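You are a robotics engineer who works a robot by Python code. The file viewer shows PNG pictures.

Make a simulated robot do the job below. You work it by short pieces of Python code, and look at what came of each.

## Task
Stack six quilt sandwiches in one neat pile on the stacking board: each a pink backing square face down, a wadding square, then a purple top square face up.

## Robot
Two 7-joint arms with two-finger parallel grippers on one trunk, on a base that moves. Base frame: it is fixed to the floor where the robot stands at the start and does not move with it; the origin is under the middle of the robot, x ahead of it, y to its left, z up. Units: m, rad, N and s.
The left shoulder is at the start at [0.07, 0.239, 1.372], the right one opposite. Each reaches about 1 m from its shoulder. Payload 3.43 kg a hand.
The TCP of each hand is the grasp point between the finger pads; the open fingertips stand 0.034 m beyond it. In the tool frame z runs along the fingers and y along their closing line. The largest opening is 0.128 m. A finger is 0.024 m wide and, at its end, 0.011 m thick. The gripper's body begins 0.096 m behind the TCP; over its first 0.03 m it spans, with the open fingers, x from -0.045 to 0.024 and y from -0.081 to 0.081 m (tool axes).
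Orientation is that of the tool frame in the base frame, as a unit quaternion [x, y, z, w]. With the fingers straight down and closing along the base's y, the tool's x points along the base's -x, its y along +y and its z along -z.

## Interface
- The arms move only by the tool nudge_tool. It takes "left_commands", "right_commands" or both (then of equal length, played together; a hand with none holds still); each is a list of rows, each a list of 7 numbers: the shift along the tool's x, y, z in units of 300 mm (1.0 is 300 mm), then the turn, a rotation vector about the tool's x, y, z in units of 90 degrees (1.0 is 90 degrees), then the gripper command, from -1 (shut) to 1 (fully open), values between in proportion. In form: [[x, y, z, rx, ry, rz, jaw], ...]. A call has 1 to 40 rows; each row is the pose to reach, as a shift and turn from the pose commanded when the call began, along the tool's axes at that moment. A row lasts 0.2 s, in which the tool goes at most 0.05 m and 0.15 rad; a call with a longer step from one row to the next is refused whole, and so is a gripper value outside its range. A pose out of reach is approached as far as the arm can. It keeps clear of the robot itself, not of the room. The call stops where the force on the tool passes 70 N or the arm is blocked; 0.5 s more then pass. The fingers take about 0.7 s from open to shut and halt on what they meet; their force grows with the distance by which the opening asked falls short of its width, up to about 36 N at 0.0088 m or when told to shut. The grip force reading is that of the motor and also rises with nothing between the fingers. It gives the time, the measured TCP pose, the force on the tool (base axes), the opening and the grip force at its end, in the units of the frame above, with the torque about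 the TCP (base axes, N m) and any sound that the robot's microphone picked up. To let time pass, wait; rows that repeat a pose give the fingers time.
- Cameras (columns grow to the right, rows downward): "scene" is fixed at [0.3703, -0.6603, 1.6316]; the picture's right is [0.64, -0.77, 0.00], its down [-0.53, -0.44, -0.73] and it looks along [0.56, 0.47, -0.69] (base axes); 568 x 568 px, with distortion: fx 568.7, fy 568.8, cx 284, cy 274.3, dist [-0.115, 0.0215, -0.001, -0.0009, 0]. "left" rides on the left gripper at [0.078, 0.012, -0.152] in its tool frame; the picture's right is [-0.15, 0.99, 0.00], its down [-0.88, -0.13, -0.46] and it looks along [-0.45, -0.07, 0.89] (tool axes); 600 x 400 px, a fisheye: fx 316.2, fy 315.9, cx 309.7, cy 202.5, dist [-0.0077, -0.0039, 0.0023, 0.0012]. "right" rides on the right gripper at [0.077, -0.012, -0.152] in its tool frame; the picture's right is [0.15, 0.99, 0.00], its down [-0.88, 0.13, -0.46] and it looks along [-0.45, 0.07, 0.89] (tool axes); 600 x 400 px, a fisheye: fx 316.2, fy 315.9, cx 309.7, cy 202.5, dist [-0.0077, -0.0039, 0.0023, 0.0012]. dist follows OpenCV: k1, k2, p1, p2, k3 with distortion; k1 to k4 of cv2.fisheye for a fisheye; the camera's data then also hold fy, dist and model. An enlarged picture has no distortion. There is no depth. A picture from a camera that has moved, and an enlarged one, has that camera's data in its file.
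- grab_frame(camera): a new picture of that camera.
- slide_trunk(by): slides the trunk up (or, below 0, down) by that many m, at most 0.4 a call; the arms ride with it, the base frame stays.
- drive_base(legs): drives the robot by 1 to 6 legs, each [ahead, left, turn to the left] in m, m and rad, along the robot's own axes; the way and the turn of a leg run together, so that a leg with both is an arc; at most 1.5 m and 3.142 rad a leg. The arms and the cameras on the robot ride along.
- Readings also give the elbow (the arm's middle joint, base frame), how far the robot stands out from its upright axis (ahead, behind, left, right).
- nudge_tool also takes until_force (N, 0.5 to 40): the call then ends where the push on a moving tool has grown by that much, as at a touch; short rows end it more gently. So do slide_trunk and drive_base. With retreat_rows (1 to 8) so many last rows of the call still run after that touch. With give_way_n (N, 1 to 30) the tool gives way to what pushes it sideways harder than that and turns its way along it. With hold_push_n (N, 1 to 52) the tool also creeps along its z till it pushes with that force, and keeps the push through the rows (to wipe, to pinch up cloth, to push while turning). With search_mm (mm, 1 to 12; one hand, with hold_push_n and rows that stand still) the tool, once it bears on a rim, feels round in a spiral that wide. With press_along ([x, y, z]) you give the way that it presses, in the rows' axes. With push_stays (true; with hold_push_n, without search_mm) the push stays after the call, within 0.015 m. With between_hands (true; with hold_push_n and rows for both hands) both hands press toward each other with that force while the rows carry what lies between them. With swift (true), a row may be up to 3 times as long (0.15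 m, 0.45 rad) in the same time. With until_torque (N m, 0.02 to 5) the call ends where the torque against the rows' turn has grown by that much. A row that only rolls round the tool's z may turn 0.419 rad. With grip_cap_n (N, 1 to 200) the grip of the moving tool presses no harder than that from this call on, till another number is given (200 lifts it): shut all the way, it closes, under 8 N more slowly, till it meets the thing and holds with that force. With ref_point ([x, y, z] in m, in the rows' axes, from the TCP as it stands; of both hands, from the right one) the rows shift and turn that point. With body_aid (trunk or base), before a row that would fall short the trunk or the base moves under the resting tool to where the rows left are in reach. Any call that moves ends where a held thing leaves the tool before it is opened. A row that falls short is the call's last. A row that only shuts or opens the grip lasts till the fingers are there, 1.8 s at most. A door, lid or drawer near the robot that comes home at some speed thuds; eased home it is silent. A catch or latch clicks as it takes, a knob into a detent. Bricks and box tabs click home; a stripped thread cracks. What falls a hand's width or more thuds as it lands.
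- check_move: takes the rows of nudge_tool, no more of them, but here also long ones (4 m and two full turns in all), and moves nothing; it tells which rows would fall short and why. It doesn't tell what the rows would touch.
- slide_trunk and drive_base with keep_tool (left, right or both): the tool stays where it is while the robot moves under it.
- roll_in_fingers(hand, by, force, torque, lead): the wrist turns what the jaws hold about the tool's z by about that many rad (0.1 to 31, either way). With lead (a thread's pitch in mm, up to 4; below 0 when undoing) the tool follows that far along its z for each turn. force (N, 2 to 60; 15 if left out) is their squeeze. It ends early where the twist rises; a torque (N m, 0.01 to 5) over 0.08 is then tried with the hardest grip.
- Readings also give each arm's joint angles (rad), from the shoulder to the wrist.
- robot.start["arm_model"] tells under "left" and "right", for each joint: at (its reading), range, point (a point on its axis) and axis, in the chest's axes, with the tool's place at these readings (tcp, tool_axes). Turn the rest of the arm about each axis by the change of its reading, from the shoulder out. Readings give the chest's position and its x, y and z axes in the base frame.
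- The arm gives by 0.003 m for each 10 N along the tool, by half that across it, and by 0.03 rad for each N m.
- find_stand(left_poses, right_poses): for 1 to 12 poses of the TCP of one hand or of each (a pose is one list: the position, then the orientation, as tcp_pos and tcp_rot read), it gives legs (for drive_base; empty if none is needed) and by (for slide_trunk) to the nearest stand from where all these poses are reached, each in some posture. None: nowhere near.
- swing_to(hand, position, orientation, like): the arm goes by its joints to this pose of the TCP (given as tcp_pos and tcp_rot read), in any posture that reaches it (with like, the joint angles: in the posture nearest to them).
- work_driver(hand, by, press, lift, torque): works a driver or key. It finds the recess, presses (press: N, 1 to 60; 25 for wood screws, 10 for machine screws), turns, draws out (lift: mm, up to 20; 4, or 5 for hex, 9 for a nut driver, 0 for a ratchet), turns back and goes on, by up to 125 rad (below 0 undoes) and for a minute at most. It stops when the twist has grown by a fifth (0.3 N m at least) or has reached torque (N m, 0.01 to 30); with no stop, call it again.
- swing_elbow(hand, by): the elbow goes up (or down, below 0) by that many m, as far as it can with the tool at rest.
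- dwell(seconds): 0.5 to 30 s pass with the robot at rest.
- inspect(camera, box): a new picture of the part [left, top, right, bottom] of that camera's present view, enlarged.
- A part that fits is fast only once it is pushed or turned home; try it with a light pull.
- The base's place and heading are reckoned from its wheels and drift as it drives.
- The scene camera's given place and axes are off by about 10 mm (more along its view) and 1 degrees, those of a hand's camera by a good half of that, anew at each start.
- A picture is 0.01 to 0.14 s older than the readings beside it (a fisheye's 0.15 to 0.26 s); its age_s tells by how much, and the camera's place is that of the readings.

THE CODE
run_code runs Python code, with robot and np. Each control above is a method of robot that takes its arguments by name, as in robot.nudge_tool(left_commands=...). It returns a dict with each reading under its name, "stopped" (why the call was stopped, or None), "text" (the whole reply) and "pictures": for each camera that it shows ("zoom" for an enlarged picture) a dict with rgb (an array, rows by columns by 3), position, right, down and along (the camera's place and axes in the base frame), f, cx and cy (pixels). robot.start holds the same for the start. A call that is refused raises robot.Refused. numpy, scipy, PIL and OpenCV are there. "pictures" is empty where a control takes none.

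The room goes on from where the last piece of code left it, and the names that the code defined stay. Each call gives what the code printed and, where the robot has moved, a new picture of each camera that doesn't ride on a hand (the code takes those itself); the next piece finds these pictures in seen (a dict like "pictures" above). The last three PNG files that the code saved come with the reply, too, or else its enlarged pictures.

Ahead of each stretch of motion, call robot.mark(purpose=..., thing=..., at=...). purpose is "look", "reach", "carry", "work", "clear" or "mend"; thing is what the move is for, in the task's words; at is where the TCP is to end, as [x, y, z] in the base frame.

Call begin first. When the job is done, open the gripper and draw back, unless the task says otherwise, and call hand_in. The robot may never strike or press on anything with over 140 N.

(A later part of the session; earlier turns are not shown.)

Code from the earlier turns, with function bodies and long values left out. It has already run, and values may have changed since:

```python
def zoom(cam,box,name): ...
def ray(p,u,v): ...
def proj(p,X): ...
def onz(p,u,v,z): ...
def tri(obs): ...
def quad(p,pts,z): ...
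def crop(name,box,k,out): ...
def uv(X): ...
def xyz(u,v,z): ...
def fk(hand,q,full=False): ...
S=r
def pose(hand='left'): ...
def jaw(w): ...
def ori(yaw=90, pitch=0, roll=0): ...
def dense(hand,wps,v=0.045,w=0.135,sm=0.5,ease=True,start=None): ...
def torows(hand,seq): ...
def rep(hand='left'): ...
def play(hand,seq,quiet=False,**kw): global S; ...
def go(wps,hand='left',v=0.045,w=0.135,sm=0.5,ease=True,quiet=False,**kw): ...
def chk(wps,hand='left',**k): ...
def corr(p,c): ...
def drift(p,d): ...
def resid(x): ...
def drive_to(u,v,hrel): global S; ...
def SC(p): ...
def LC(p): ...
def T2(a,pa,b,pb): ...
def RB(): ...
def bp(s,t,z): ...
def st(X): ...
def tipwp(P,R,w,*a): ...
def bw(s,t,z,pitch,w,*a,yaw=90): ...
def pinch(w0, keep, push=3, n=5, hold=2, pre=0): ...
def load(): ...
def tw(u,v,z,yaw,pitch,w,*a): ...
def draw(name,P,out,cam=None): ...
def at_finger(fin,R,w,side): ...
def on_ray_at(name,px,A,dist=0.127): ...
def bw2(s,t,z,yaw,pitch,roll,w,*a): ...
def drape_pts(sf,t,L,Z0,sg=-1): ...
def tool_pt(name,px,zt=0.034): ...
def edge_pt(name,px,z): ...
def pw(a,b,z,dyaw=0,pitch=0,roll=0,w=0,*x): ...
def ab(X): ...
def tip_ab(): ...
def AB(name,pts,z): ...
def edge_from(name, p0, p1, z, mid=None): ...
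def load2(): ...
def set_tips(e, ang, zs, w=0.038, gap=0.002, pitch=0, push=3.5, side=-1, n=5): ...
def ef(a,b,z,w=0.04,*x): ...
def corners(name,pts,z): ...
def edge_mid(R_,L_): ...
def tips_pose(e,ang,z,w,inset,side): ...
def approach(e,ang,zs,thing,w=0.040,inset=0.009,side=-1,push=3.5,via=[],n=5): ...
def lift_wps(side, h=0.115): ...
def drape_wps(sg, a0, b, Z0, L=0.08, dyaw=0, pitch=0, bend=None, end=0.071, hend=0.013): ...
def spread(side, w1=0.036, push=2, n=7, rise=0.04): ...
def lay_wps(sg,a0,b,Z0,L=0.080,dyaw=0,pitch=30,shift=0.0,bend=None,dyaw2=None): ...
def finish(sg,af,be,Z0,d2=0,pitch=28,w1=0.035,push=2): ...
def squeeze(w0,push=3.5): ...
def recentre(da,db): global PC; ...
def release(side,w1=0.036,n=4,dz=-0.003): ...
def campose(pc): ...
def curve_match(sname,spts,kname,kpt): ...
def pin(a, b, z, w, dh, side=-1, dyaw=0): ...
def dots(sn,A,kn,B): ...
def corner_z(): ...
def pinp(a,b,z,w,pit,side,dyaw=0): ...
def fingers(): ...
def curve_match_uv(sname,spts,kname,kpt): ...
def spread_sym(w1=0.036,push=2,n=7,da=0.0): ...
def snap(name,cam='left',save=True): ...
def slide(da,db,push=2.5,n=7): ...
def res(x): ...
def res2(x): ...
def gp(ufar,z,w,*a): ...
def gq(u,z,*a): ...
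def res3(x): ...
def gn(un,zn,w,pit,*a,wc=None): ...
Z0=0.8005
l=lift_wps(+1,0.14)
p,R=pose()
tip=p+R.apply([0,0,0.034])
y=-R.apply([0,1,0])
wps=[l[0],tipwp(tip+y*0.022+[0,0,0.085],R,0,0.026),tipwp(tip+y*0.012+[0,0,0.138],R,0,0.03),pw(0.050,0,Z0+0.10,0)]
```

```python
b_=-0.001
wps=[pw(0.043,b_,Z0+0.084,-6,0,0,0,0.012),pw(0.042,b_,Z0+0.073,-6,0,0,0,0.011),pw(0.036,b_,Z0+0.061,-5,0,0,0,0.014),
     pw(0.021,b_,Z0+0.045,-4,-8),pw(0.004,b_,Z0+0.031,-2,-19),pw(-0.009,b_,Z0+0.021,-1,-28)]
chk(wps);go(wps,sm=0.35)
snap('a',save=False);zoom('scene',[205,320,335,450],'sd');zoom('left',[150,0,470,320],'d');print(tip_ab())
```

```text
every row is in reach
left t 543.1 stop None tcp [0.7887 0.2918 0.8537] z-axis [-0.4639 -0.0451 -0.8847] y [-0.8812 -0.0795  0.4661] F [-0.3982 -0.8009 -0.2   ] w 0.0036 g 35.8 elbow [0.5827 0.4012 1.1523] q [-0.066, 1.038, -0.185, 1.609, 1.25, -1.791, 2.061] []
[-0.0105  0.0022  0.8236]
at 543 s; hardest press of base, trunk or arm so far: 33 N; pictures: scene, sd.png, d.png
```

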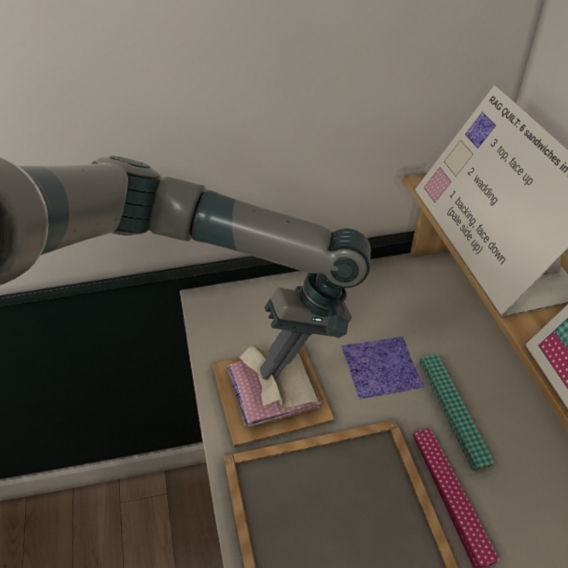

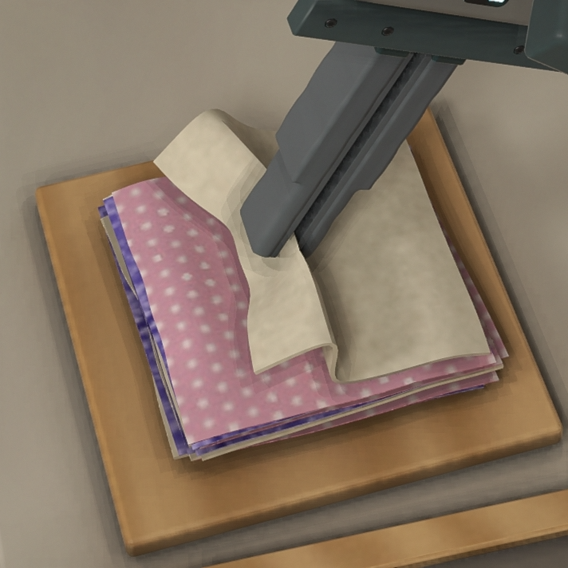

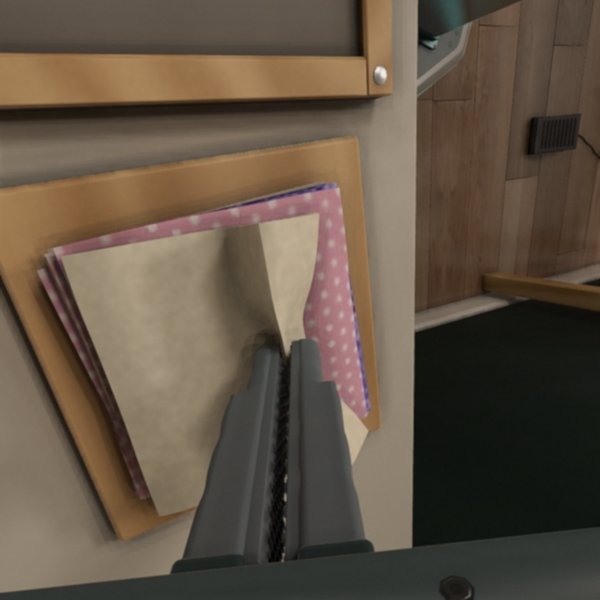

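```python
AB('sd',[(490,353)],0.803);AB('d',[(62,256),(160,516)],0.803)
robot.mark(purpose='clear',thing='wadding square 6',at=list(pw(-0.025,0,Z0+0.03,0,-28)[0]))
release(-1,dz=-0.002)
snap('a',save=False);zoom('scene',[205,320,335,450],'sd');zoom('left',[150,0,470,320],'d');zoom('scene',[330,320,450,440],'sp');print(tip_ab())
```

```text
sd [[0.0607, -0.0624, 0.803]]
d [[0.0629, -0.0598, 0.803], [0.0651, 0.0648, 0.803]]
[-0.0254  0.0018  0.8293]
at 544 s; hardest press of base, trunk or arm so far: 33 N; pictures: scene, sd.png, d.png, sp.png
```

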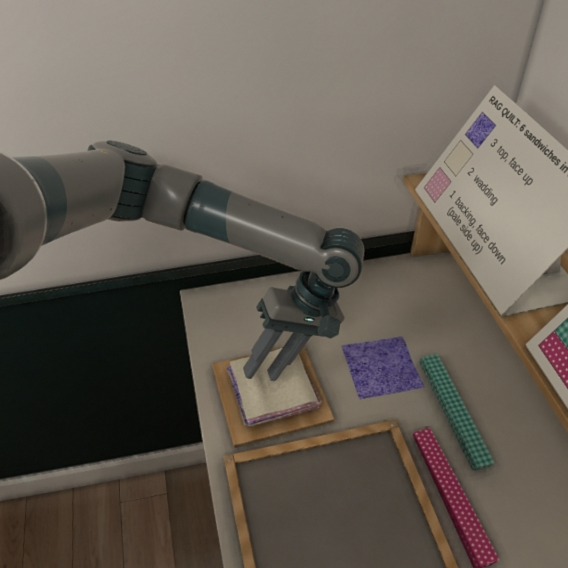

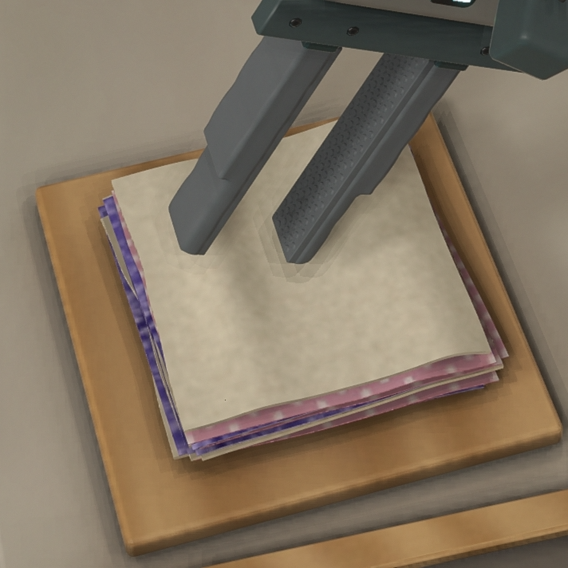

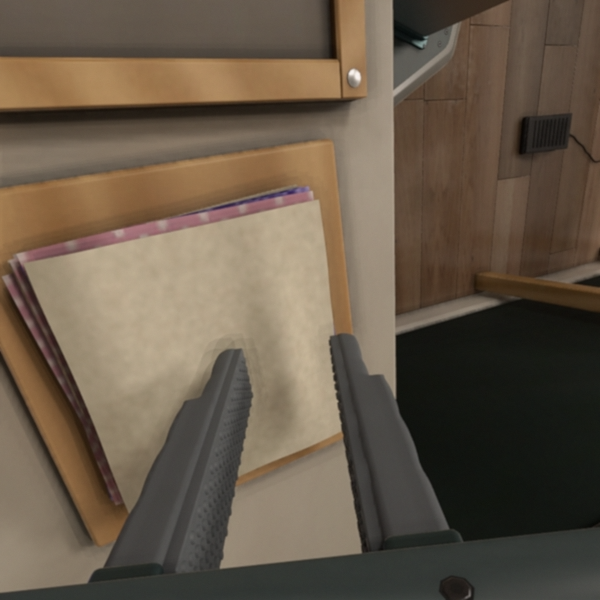

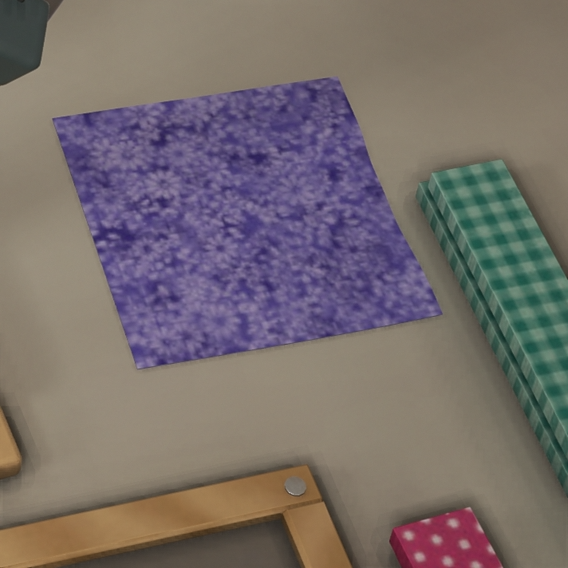

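```python
AB('sd',[(187,430),(111,181),(491,352)],0.803)
Q=corners('sp',[(137,369),(52,118),(441,314),(338,77)],0.763)
e,ang=edge_mid(Q[0],Q[1]);print(e,ang)
p,R=pose();tip=uv(p+R.apply([0,0,0.034]))
via=[tw(tip[0]+0.03,tip[1]+0.003,0.848,90+ang,-22,0.040),tw(0.90,0.308,0.835,90+ang,-6,0.040)]
approach(e[:2],ang,0.7622,'purple top square 6',w=0.040,inset=0.012,side=+1,push=3.5,via=via)
snap('a',save=False);zoom('left',[170,40,450,320],'d');zoom('scene',[330,320,440,430],'sp');zoom('scene',[205,320,335,450],'sd')
```

```text
sd [[-0.063, -0.0596, 0.803], [-0.0624, 0.0663, 0.803], [0.0613, -0.0621, 0.803]]
[[0.9336, 0.2484, 0.763], [0.9352, 0.376, 0.763], [1.0593, 0.249, 0.763], [1.062, 0.3732, 0.763]] [0.1791, 0.1276, 0.1776, 0.1243]
[0.9344 0.3122 0.763 ] -0.7014117729298818
every row is in reach
left t 547.6 stop None tcp [0.9642 0.313  0.7963] z-axis [ 0.0009 -0.0027 -1.    ] y [-1.      0.0049 -0.0009] F [-1.1609  0.3774  3.5   ] w 0.0395 g 0.4 elbow [0.6357 0.3576 1.1126] q [0.188, 0.92, -0.274, 1.297, 0.96, -1.372, 1.775] []
Fz -3.5 load y -0.0004 tip [0.9642 0.3129 0.7623]
at 548 s; hardest press of base, trunk or arm so far: 33 N; pictures: scene, d.png, sp.png, sd.png
```

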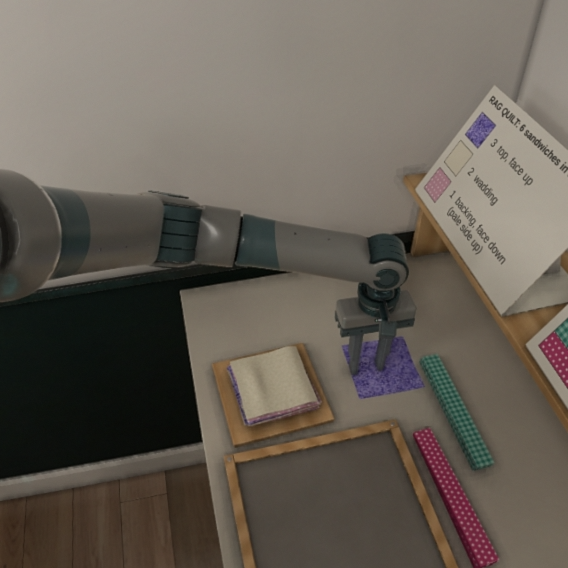

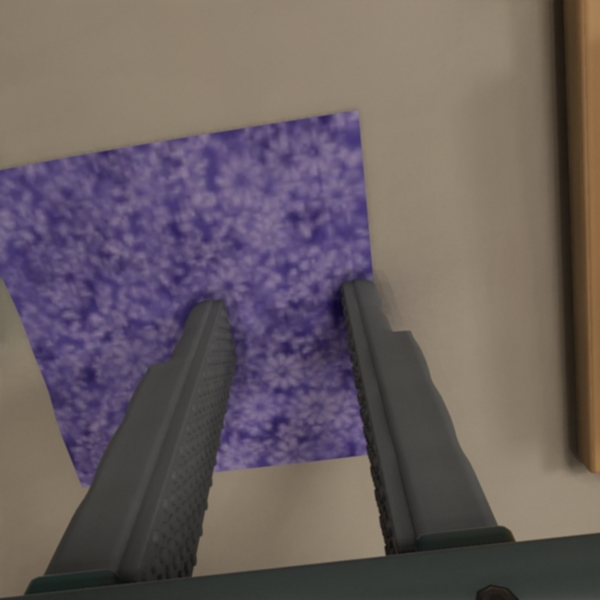

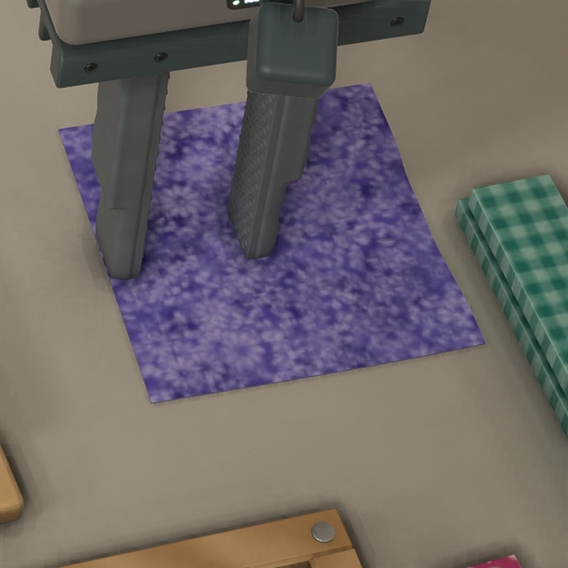

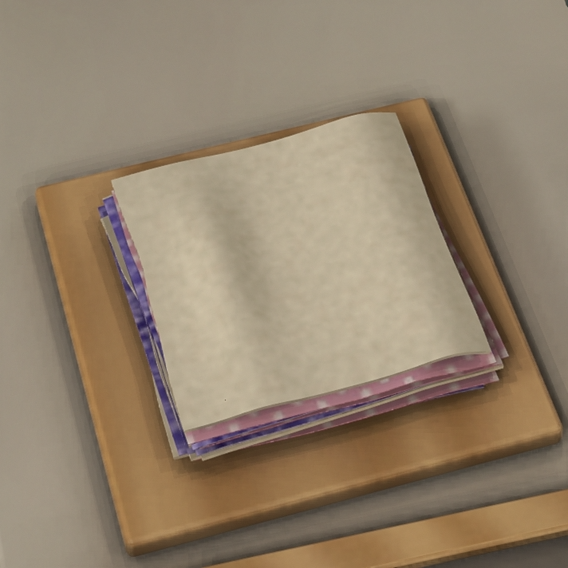

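```python
squeeze(0.040,3.5);print(S['left_width'])
snap('a',save=False);zoom('left',[170,40,450,320],'d');zoom('scene',[330,320,440,430],'sp')
```

```text
left t 549.6 stop None tcp [0.966  0.313  0.7948] z-axis [ 0.0036 -0.0018 -1.    ] y [-0.9999  0.012  -0.0036] F [ 0.0023 -1.      3.7   ] w 0.0023 g 36.4 elbow [0.6357 0.3576 1.1126] q [0.188, 0.92, -0.276, 1.299, 0.958, -1.372, 1.77] []
Fz -3.7 load y 0.01 tip [0.9661 0.3129 0.7608]
0.0023
at 550 s; hardest press of base, trunk or arm so far: 33 N; pictures: scene, d.png, sp.png
```

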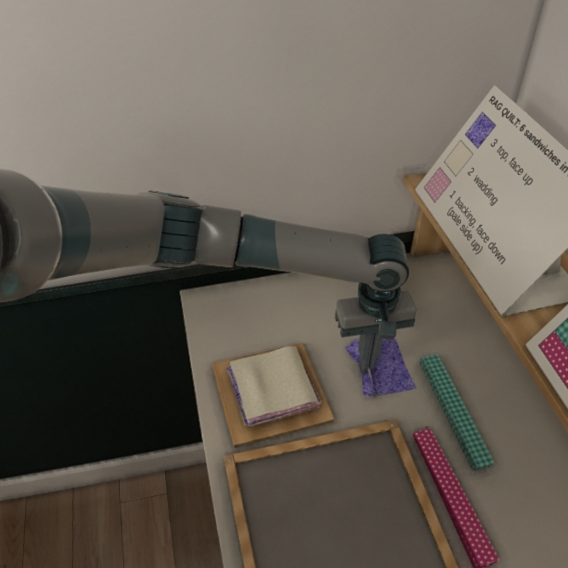

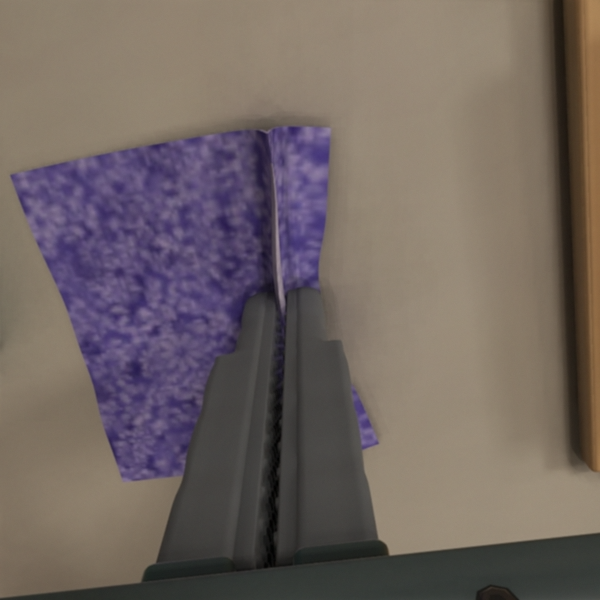

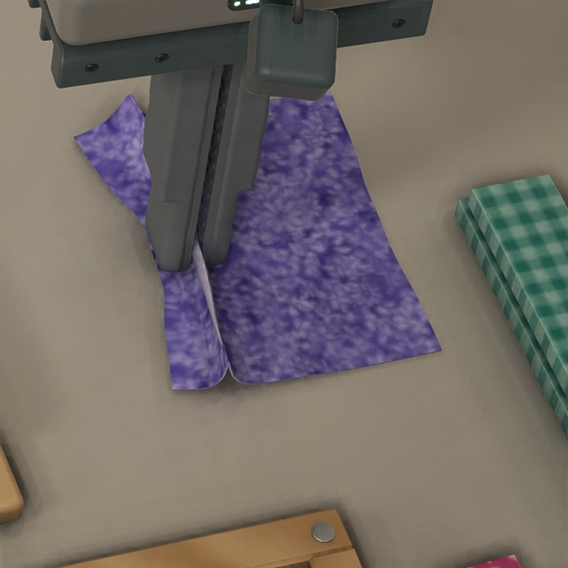

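```python
Z0=0.804
l=lift_wps(+1,0.14);p,R=pose();tip=p+R.apply([0,0,0.034]);y=-R.apply([0,1,0]);y[2]=0
wps=[l[0],tipwp(tip+y*0.020+[0,0,0.085],R,0,0.026),tipwp(tip-y*0.005+[0,0,0.146],R,0,0.03),pw(0.054,0,Z0+0.102,0,0,0,0,0.03)]
robot.mark(purpose='carry',thing='purple top square 6',at=list(pw(-0.018,0,Z0,0)[0]))
chk(wps,v=0.038);go(wps,v=0.038)
snap('a',save=False);zoom('scene',[260,300,360,400],'sh');zoom('left',[230,40,390,200],'h');print(tip_ab())
```

```text
every row is in reach
left t 553.3 stop None tcp [0.8362 0.2949 0.9382] z-axis [-0.0021  0.0053 -1.    ] y [-0.9942 -0.1076  0.0015] F [ 0.4005 -0.1991  0.6   ] w 0.0023 g 36.0 elbow [0.5368 0.4488 1.213 ] q [-0.442, 1.168, 0.218, 1.986, 1.133, -1.501, 2.244] []
[0.0529 0.0002 0.9042]
at 553 s; hardest press of base, trunk or arm so far: 33 N; pictures: scene, sh.png, h.png
```

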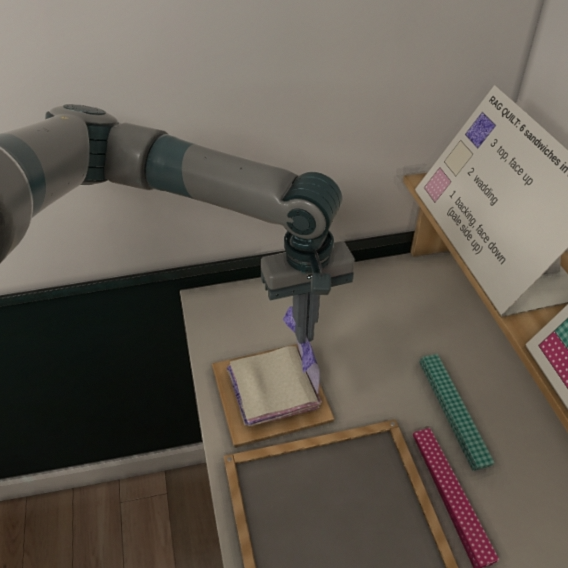

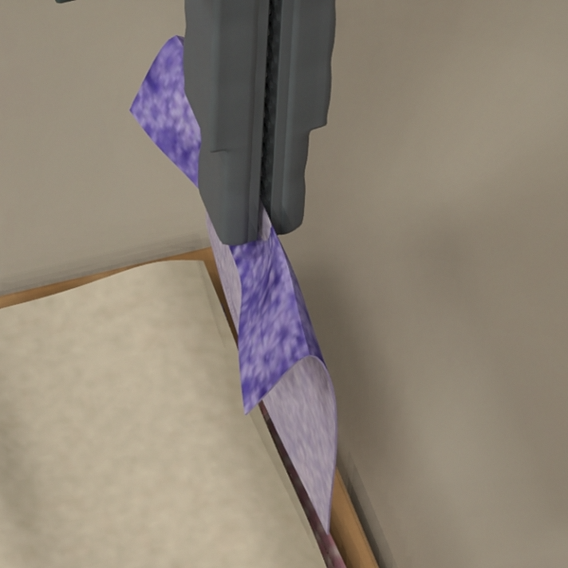

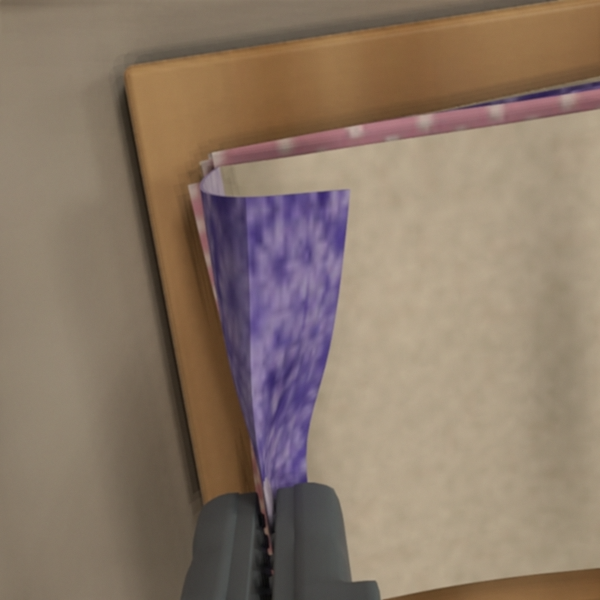

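```python
print(ab(st(T2('sh',(328,535),'h',(219,166)))))
for z in (0.822,0.826): AB('sh',[(295,470),(263,403),(238,330),(208,232)],z)
```

```text
[0.8501 0.2342 0.8235] [0.0003, 0.0003]
[ 0.0602 -0.0618  0.8235]
sh [[0.0594, -0.0358, 0.822], [0.0584, -0.0092, 0.822], [0.0603, 0.0201, 0.822], [0.0641, 0.061, 0.822]]
sh [[0.0583, -0.0385, 0.826], [0.0573, -0.0119, 0.826], [0.0592, 0.0172, 0.826], [0.0629, 0.0578, 0.826]]
at 553 s; hardest press of base, trunk or arm so far: 33 N; pictures: none, as the robot has not moved
```

```python
w1,w2=lay_wps(-1,0.052,0.0,Z0,L=0.081,dyaw=0.5,dyaw2=0,pitch=28,shift=-0.001)
go(w1,sm=0.35)
snap('a',save=False);zoom('scene',[205,320,335,450],'sd');zoom('left',[150,0,470,320],'d');print(tip_ab())
```

```text
left t 555.5 stop None tcp [0.7848 0.2869 0.8552] z-axis [-0.4654 -0.0553 -0.8834] y [-0.8779 -0.098   0.4686] F [ 0.2615 -0.6794 -0.3   ] w 0.0023 g 36.5 elbow [0.5858 0.4092 1.1639] q [-0.065, 1.077, -0.232, 1.628, 1.297, -1.749, 2.107] []
[-0.015  -0.0026  0.8252]
at 556 s; hardest press of base, trunk or arm so far: 33 N; pictures: scene, sd.png, d.png
```

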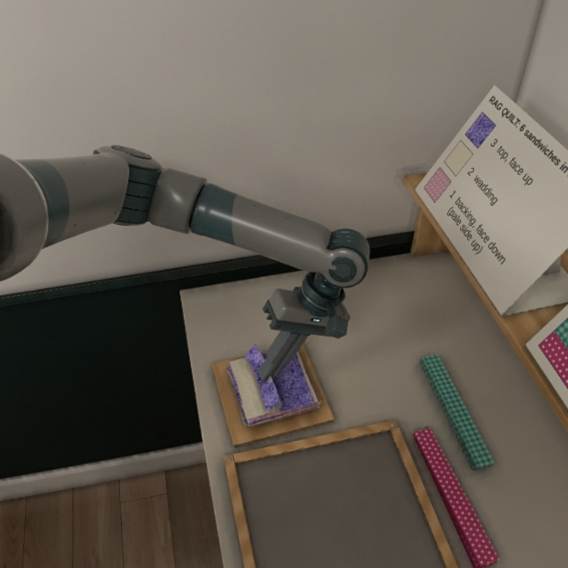

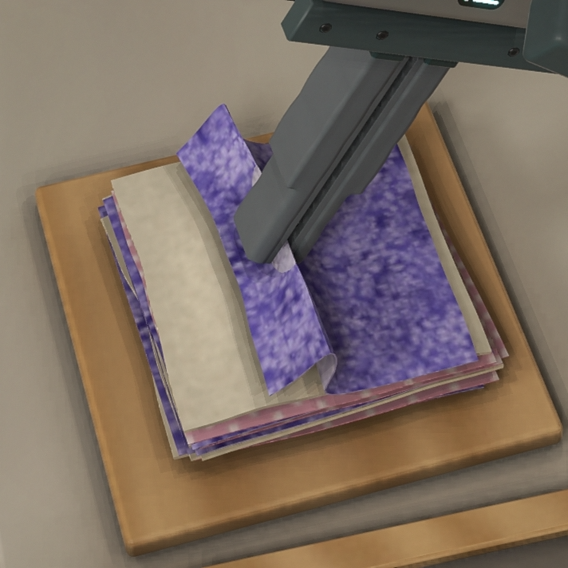

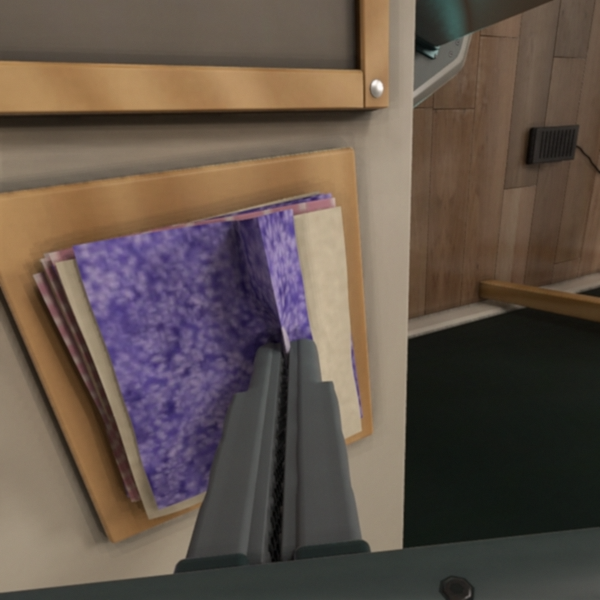

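```python
AB('sd',[(478,361)],0.804);AB('d',[(74,247),(157,507)],0.804)
finish(-1,-0.021,-0.002,0.803,d2=0)
```

```text
sd [[0.0547, -0.0651, 0.804]]
d [[0.0565, -0.0643, 0.804], [0.0609, 0.0585, 0.804]]
Fz -1.1 load y 0.048 tip [0.7644 0.2865 0.801 ]
[-0.0194 -0.0006  0.801 ]
at 559 s; hardest press of base, trunk or arm so far: 33 N; pictures: scene, sfa.png
```

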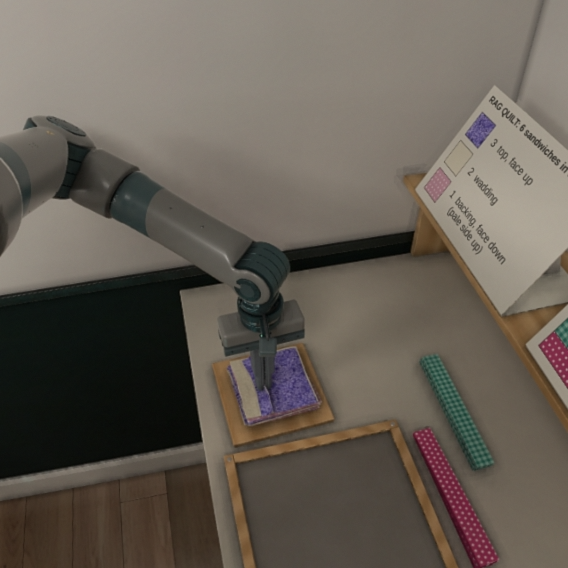

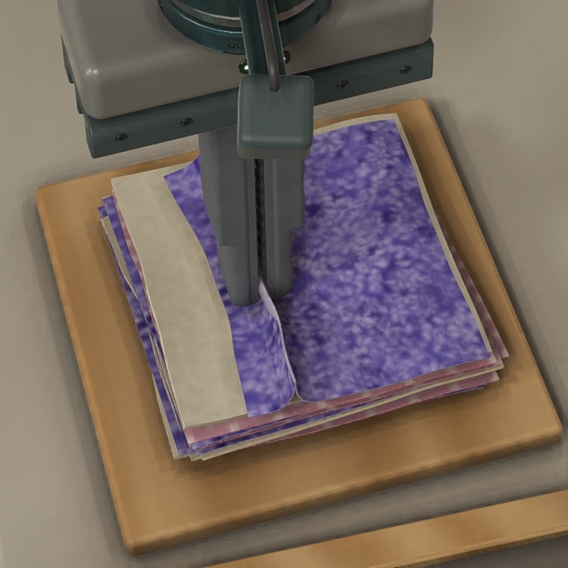

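```python
spread(-1,0.039)
p,R=pose()
robot.mark(purpose='clear',thing='purple top square 6',at=list(p+[0,0,0.035]))
go([(p+[0,0,0.035],R,0.042,0.025)],sm=0.3,quiet=True)
snap('a',save=False);zoom('scene',[205,320,335,450],'sd');zoom('left',[110,0,450,340],'d');zoom('scene',[235,385,325,440],'s1')
```

```text
Fz -1.0 load y 0.007 tip [0.7463 0.2844 0.7998]
at 562 s; hardest press of base, trunk or arm so far: 33 N; pictures: scene, sd.png, d.png, s1.png
```

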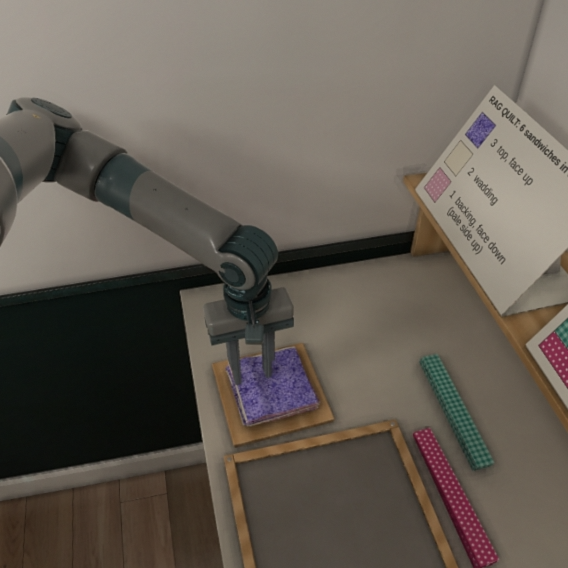

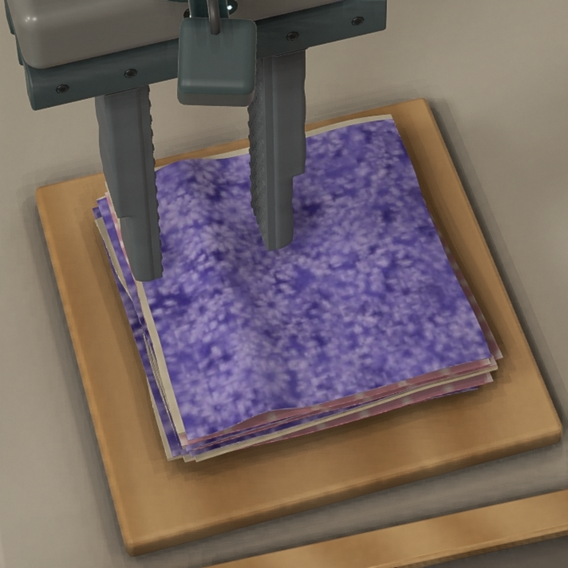

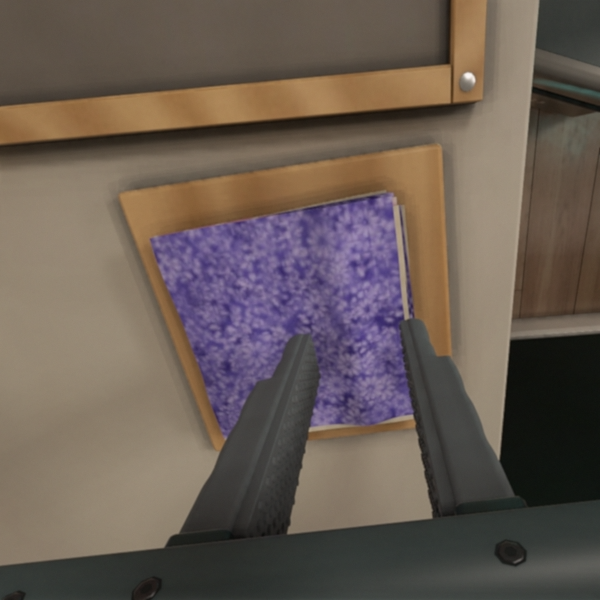

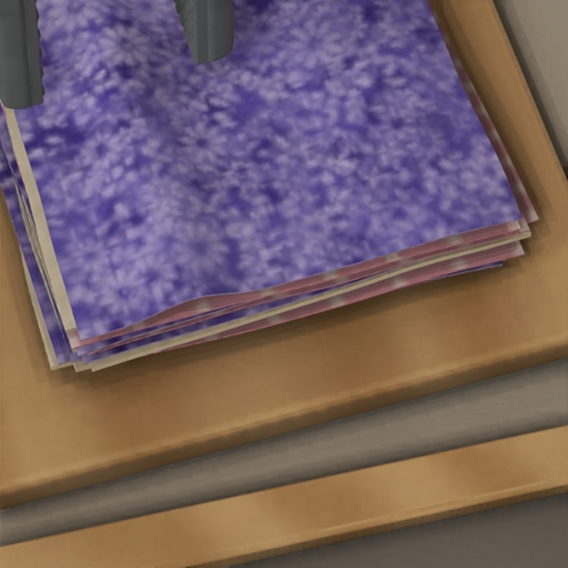

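```python
wps=[tw(0.735,0.28,0.88,96,0,0.07,0.03),tw(0.655,0.235,0.98,96,8,0.128,0.04)]
robot.mark(purpose='clear',thing='pile of quilt sandwiches',at=list(wps[-1][0]))
chk(wps,v=0.04);go(wps,v=0.04)
snap('a');zoom('scene',[205,320,335,450],'sd');zoom('scene',[340,330,540,568],'sg')
```

```text
left hand would fall short: row 6, 7 (row 6: joint 4 at its end (1 is at the shoulder); short by 0.034 m and 0.035 rad; the last pose is in reach with the trunk moved by -0.35 m; with body_aid the robot looks for a place from which the rows are in reach)
left t 563.5 stop None tcp [0.6808 0.2499 0.9803] z-axis [ 0.0939  0.0005 -0.9956] y [-0.9903 -0.1024 -0.0935] F [-0.6794 -0.2615 -0.3   ] w 0.124 g 0.0 elbow [0.3709 0.4278 1.1896] q [-0.901, 0.846, 0.674, 2.512, 0.981, -1.635, 2.309] []
at 564 s; hardest press of base, trunk or arm so far: 33 N; pictures: scene, a.png, sd.png, sg.png
```

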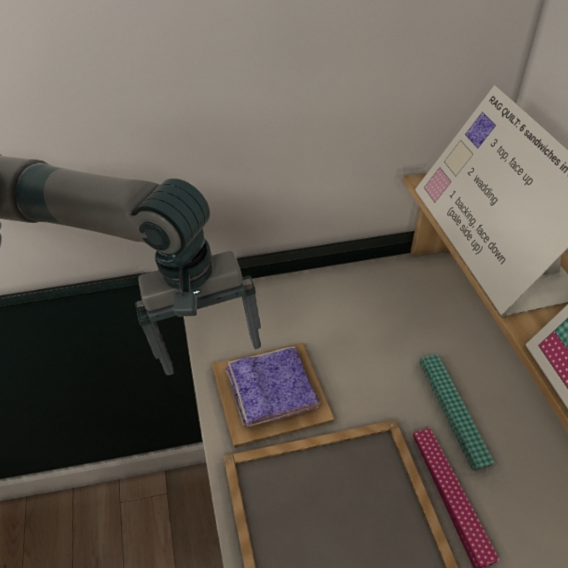

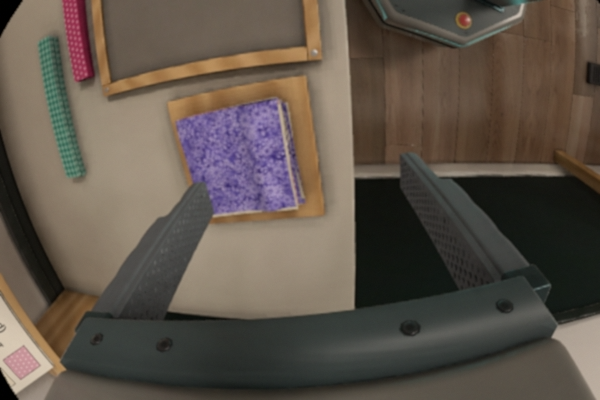

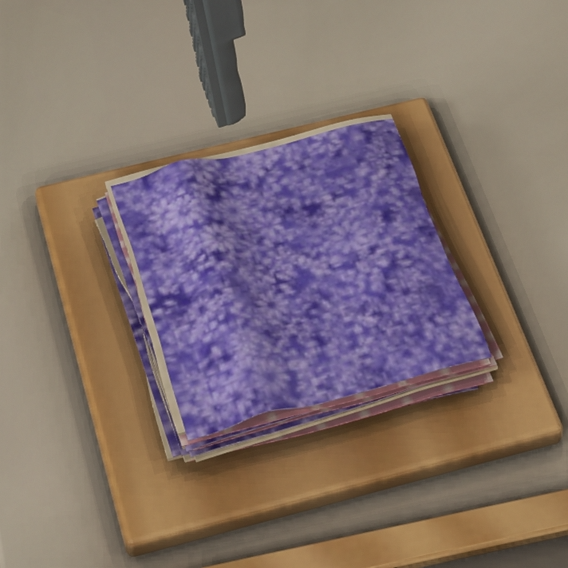

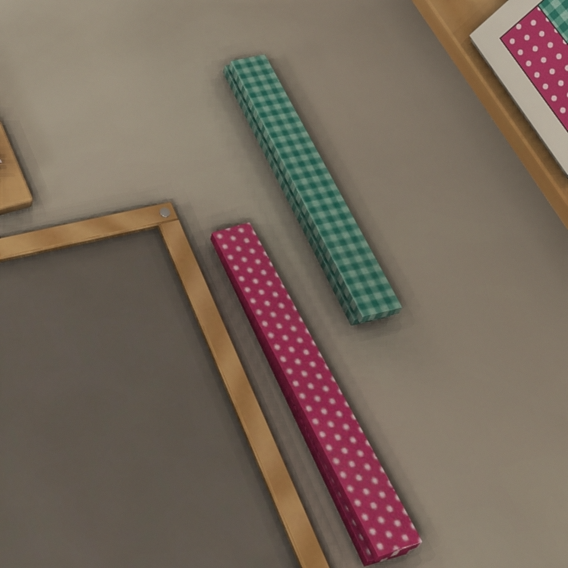

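```python
from PIL import Image
r = robot.grab_frame(camera="scene")
Image.fromarray(r["pictures"]["scene"]["rgb"]).resize((1136,1136)).save("/tmp/final_scene.png")
r2 = robot.grab_frame(camera="left")
Image.fromarray(r2["pictures"]["left"]["rgb"]).resize((1200,800)).save("/tmp/final_left.png")
print(r2["text"][:1500])
```

```text
taken
at 564 s; hardest press of base, trunk or arm so far: 33 N; pictures: final_scene.png, final_left.png
```

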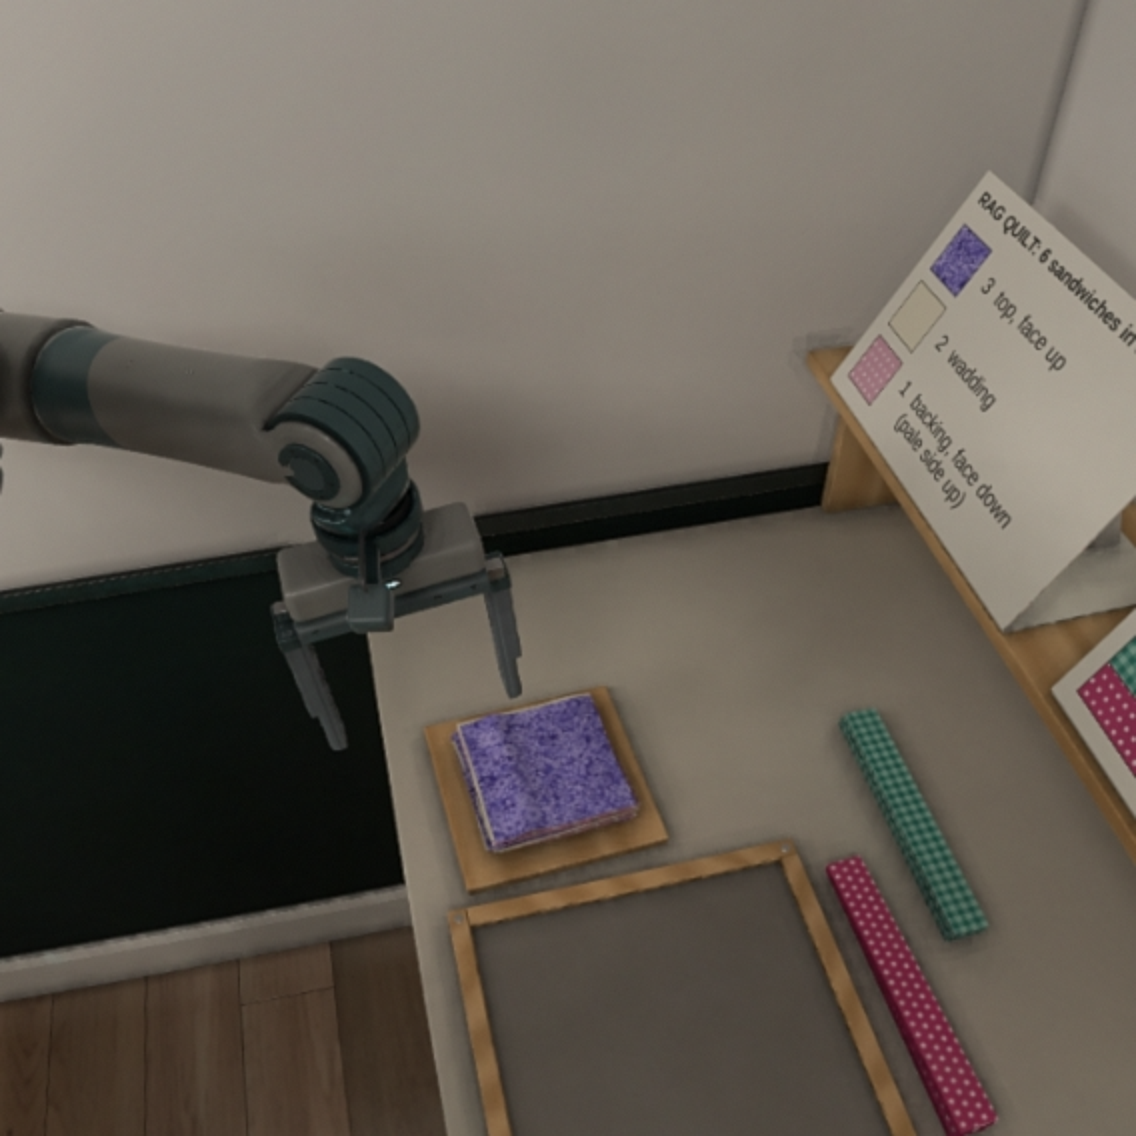

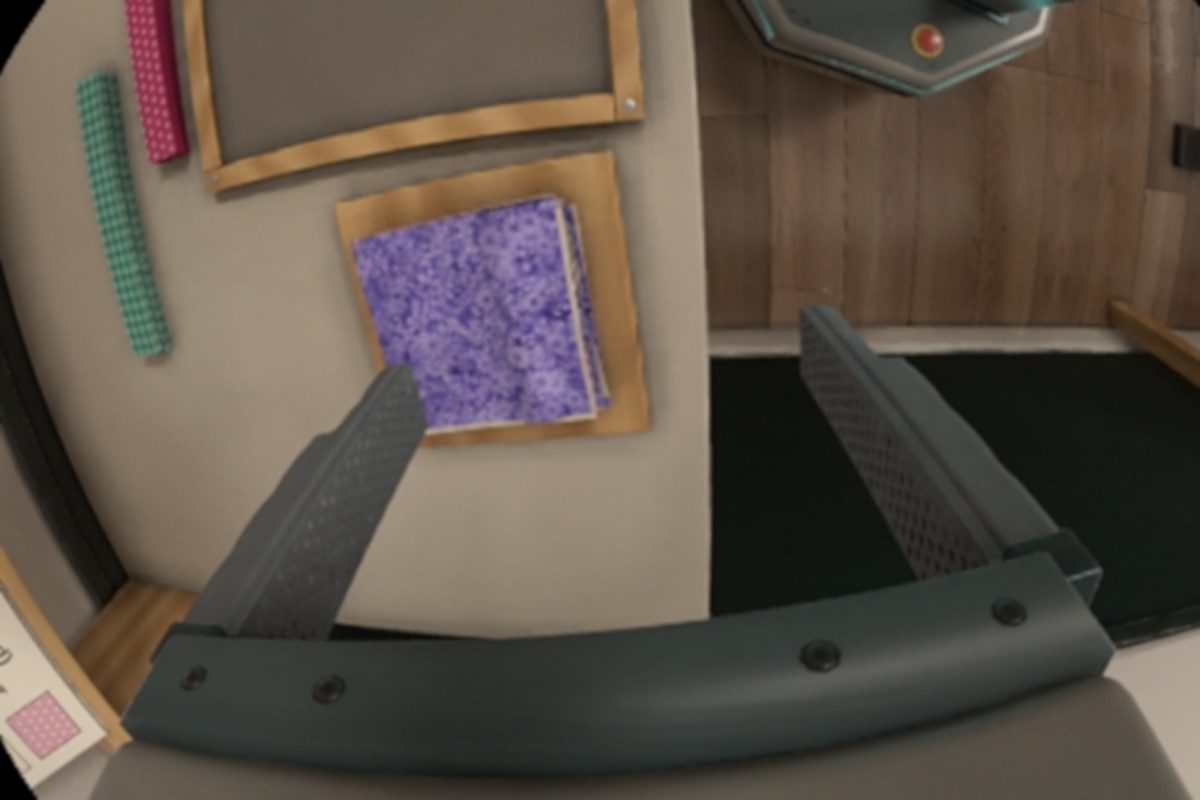

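Request:
hand_in()

```text
Handed in.
```

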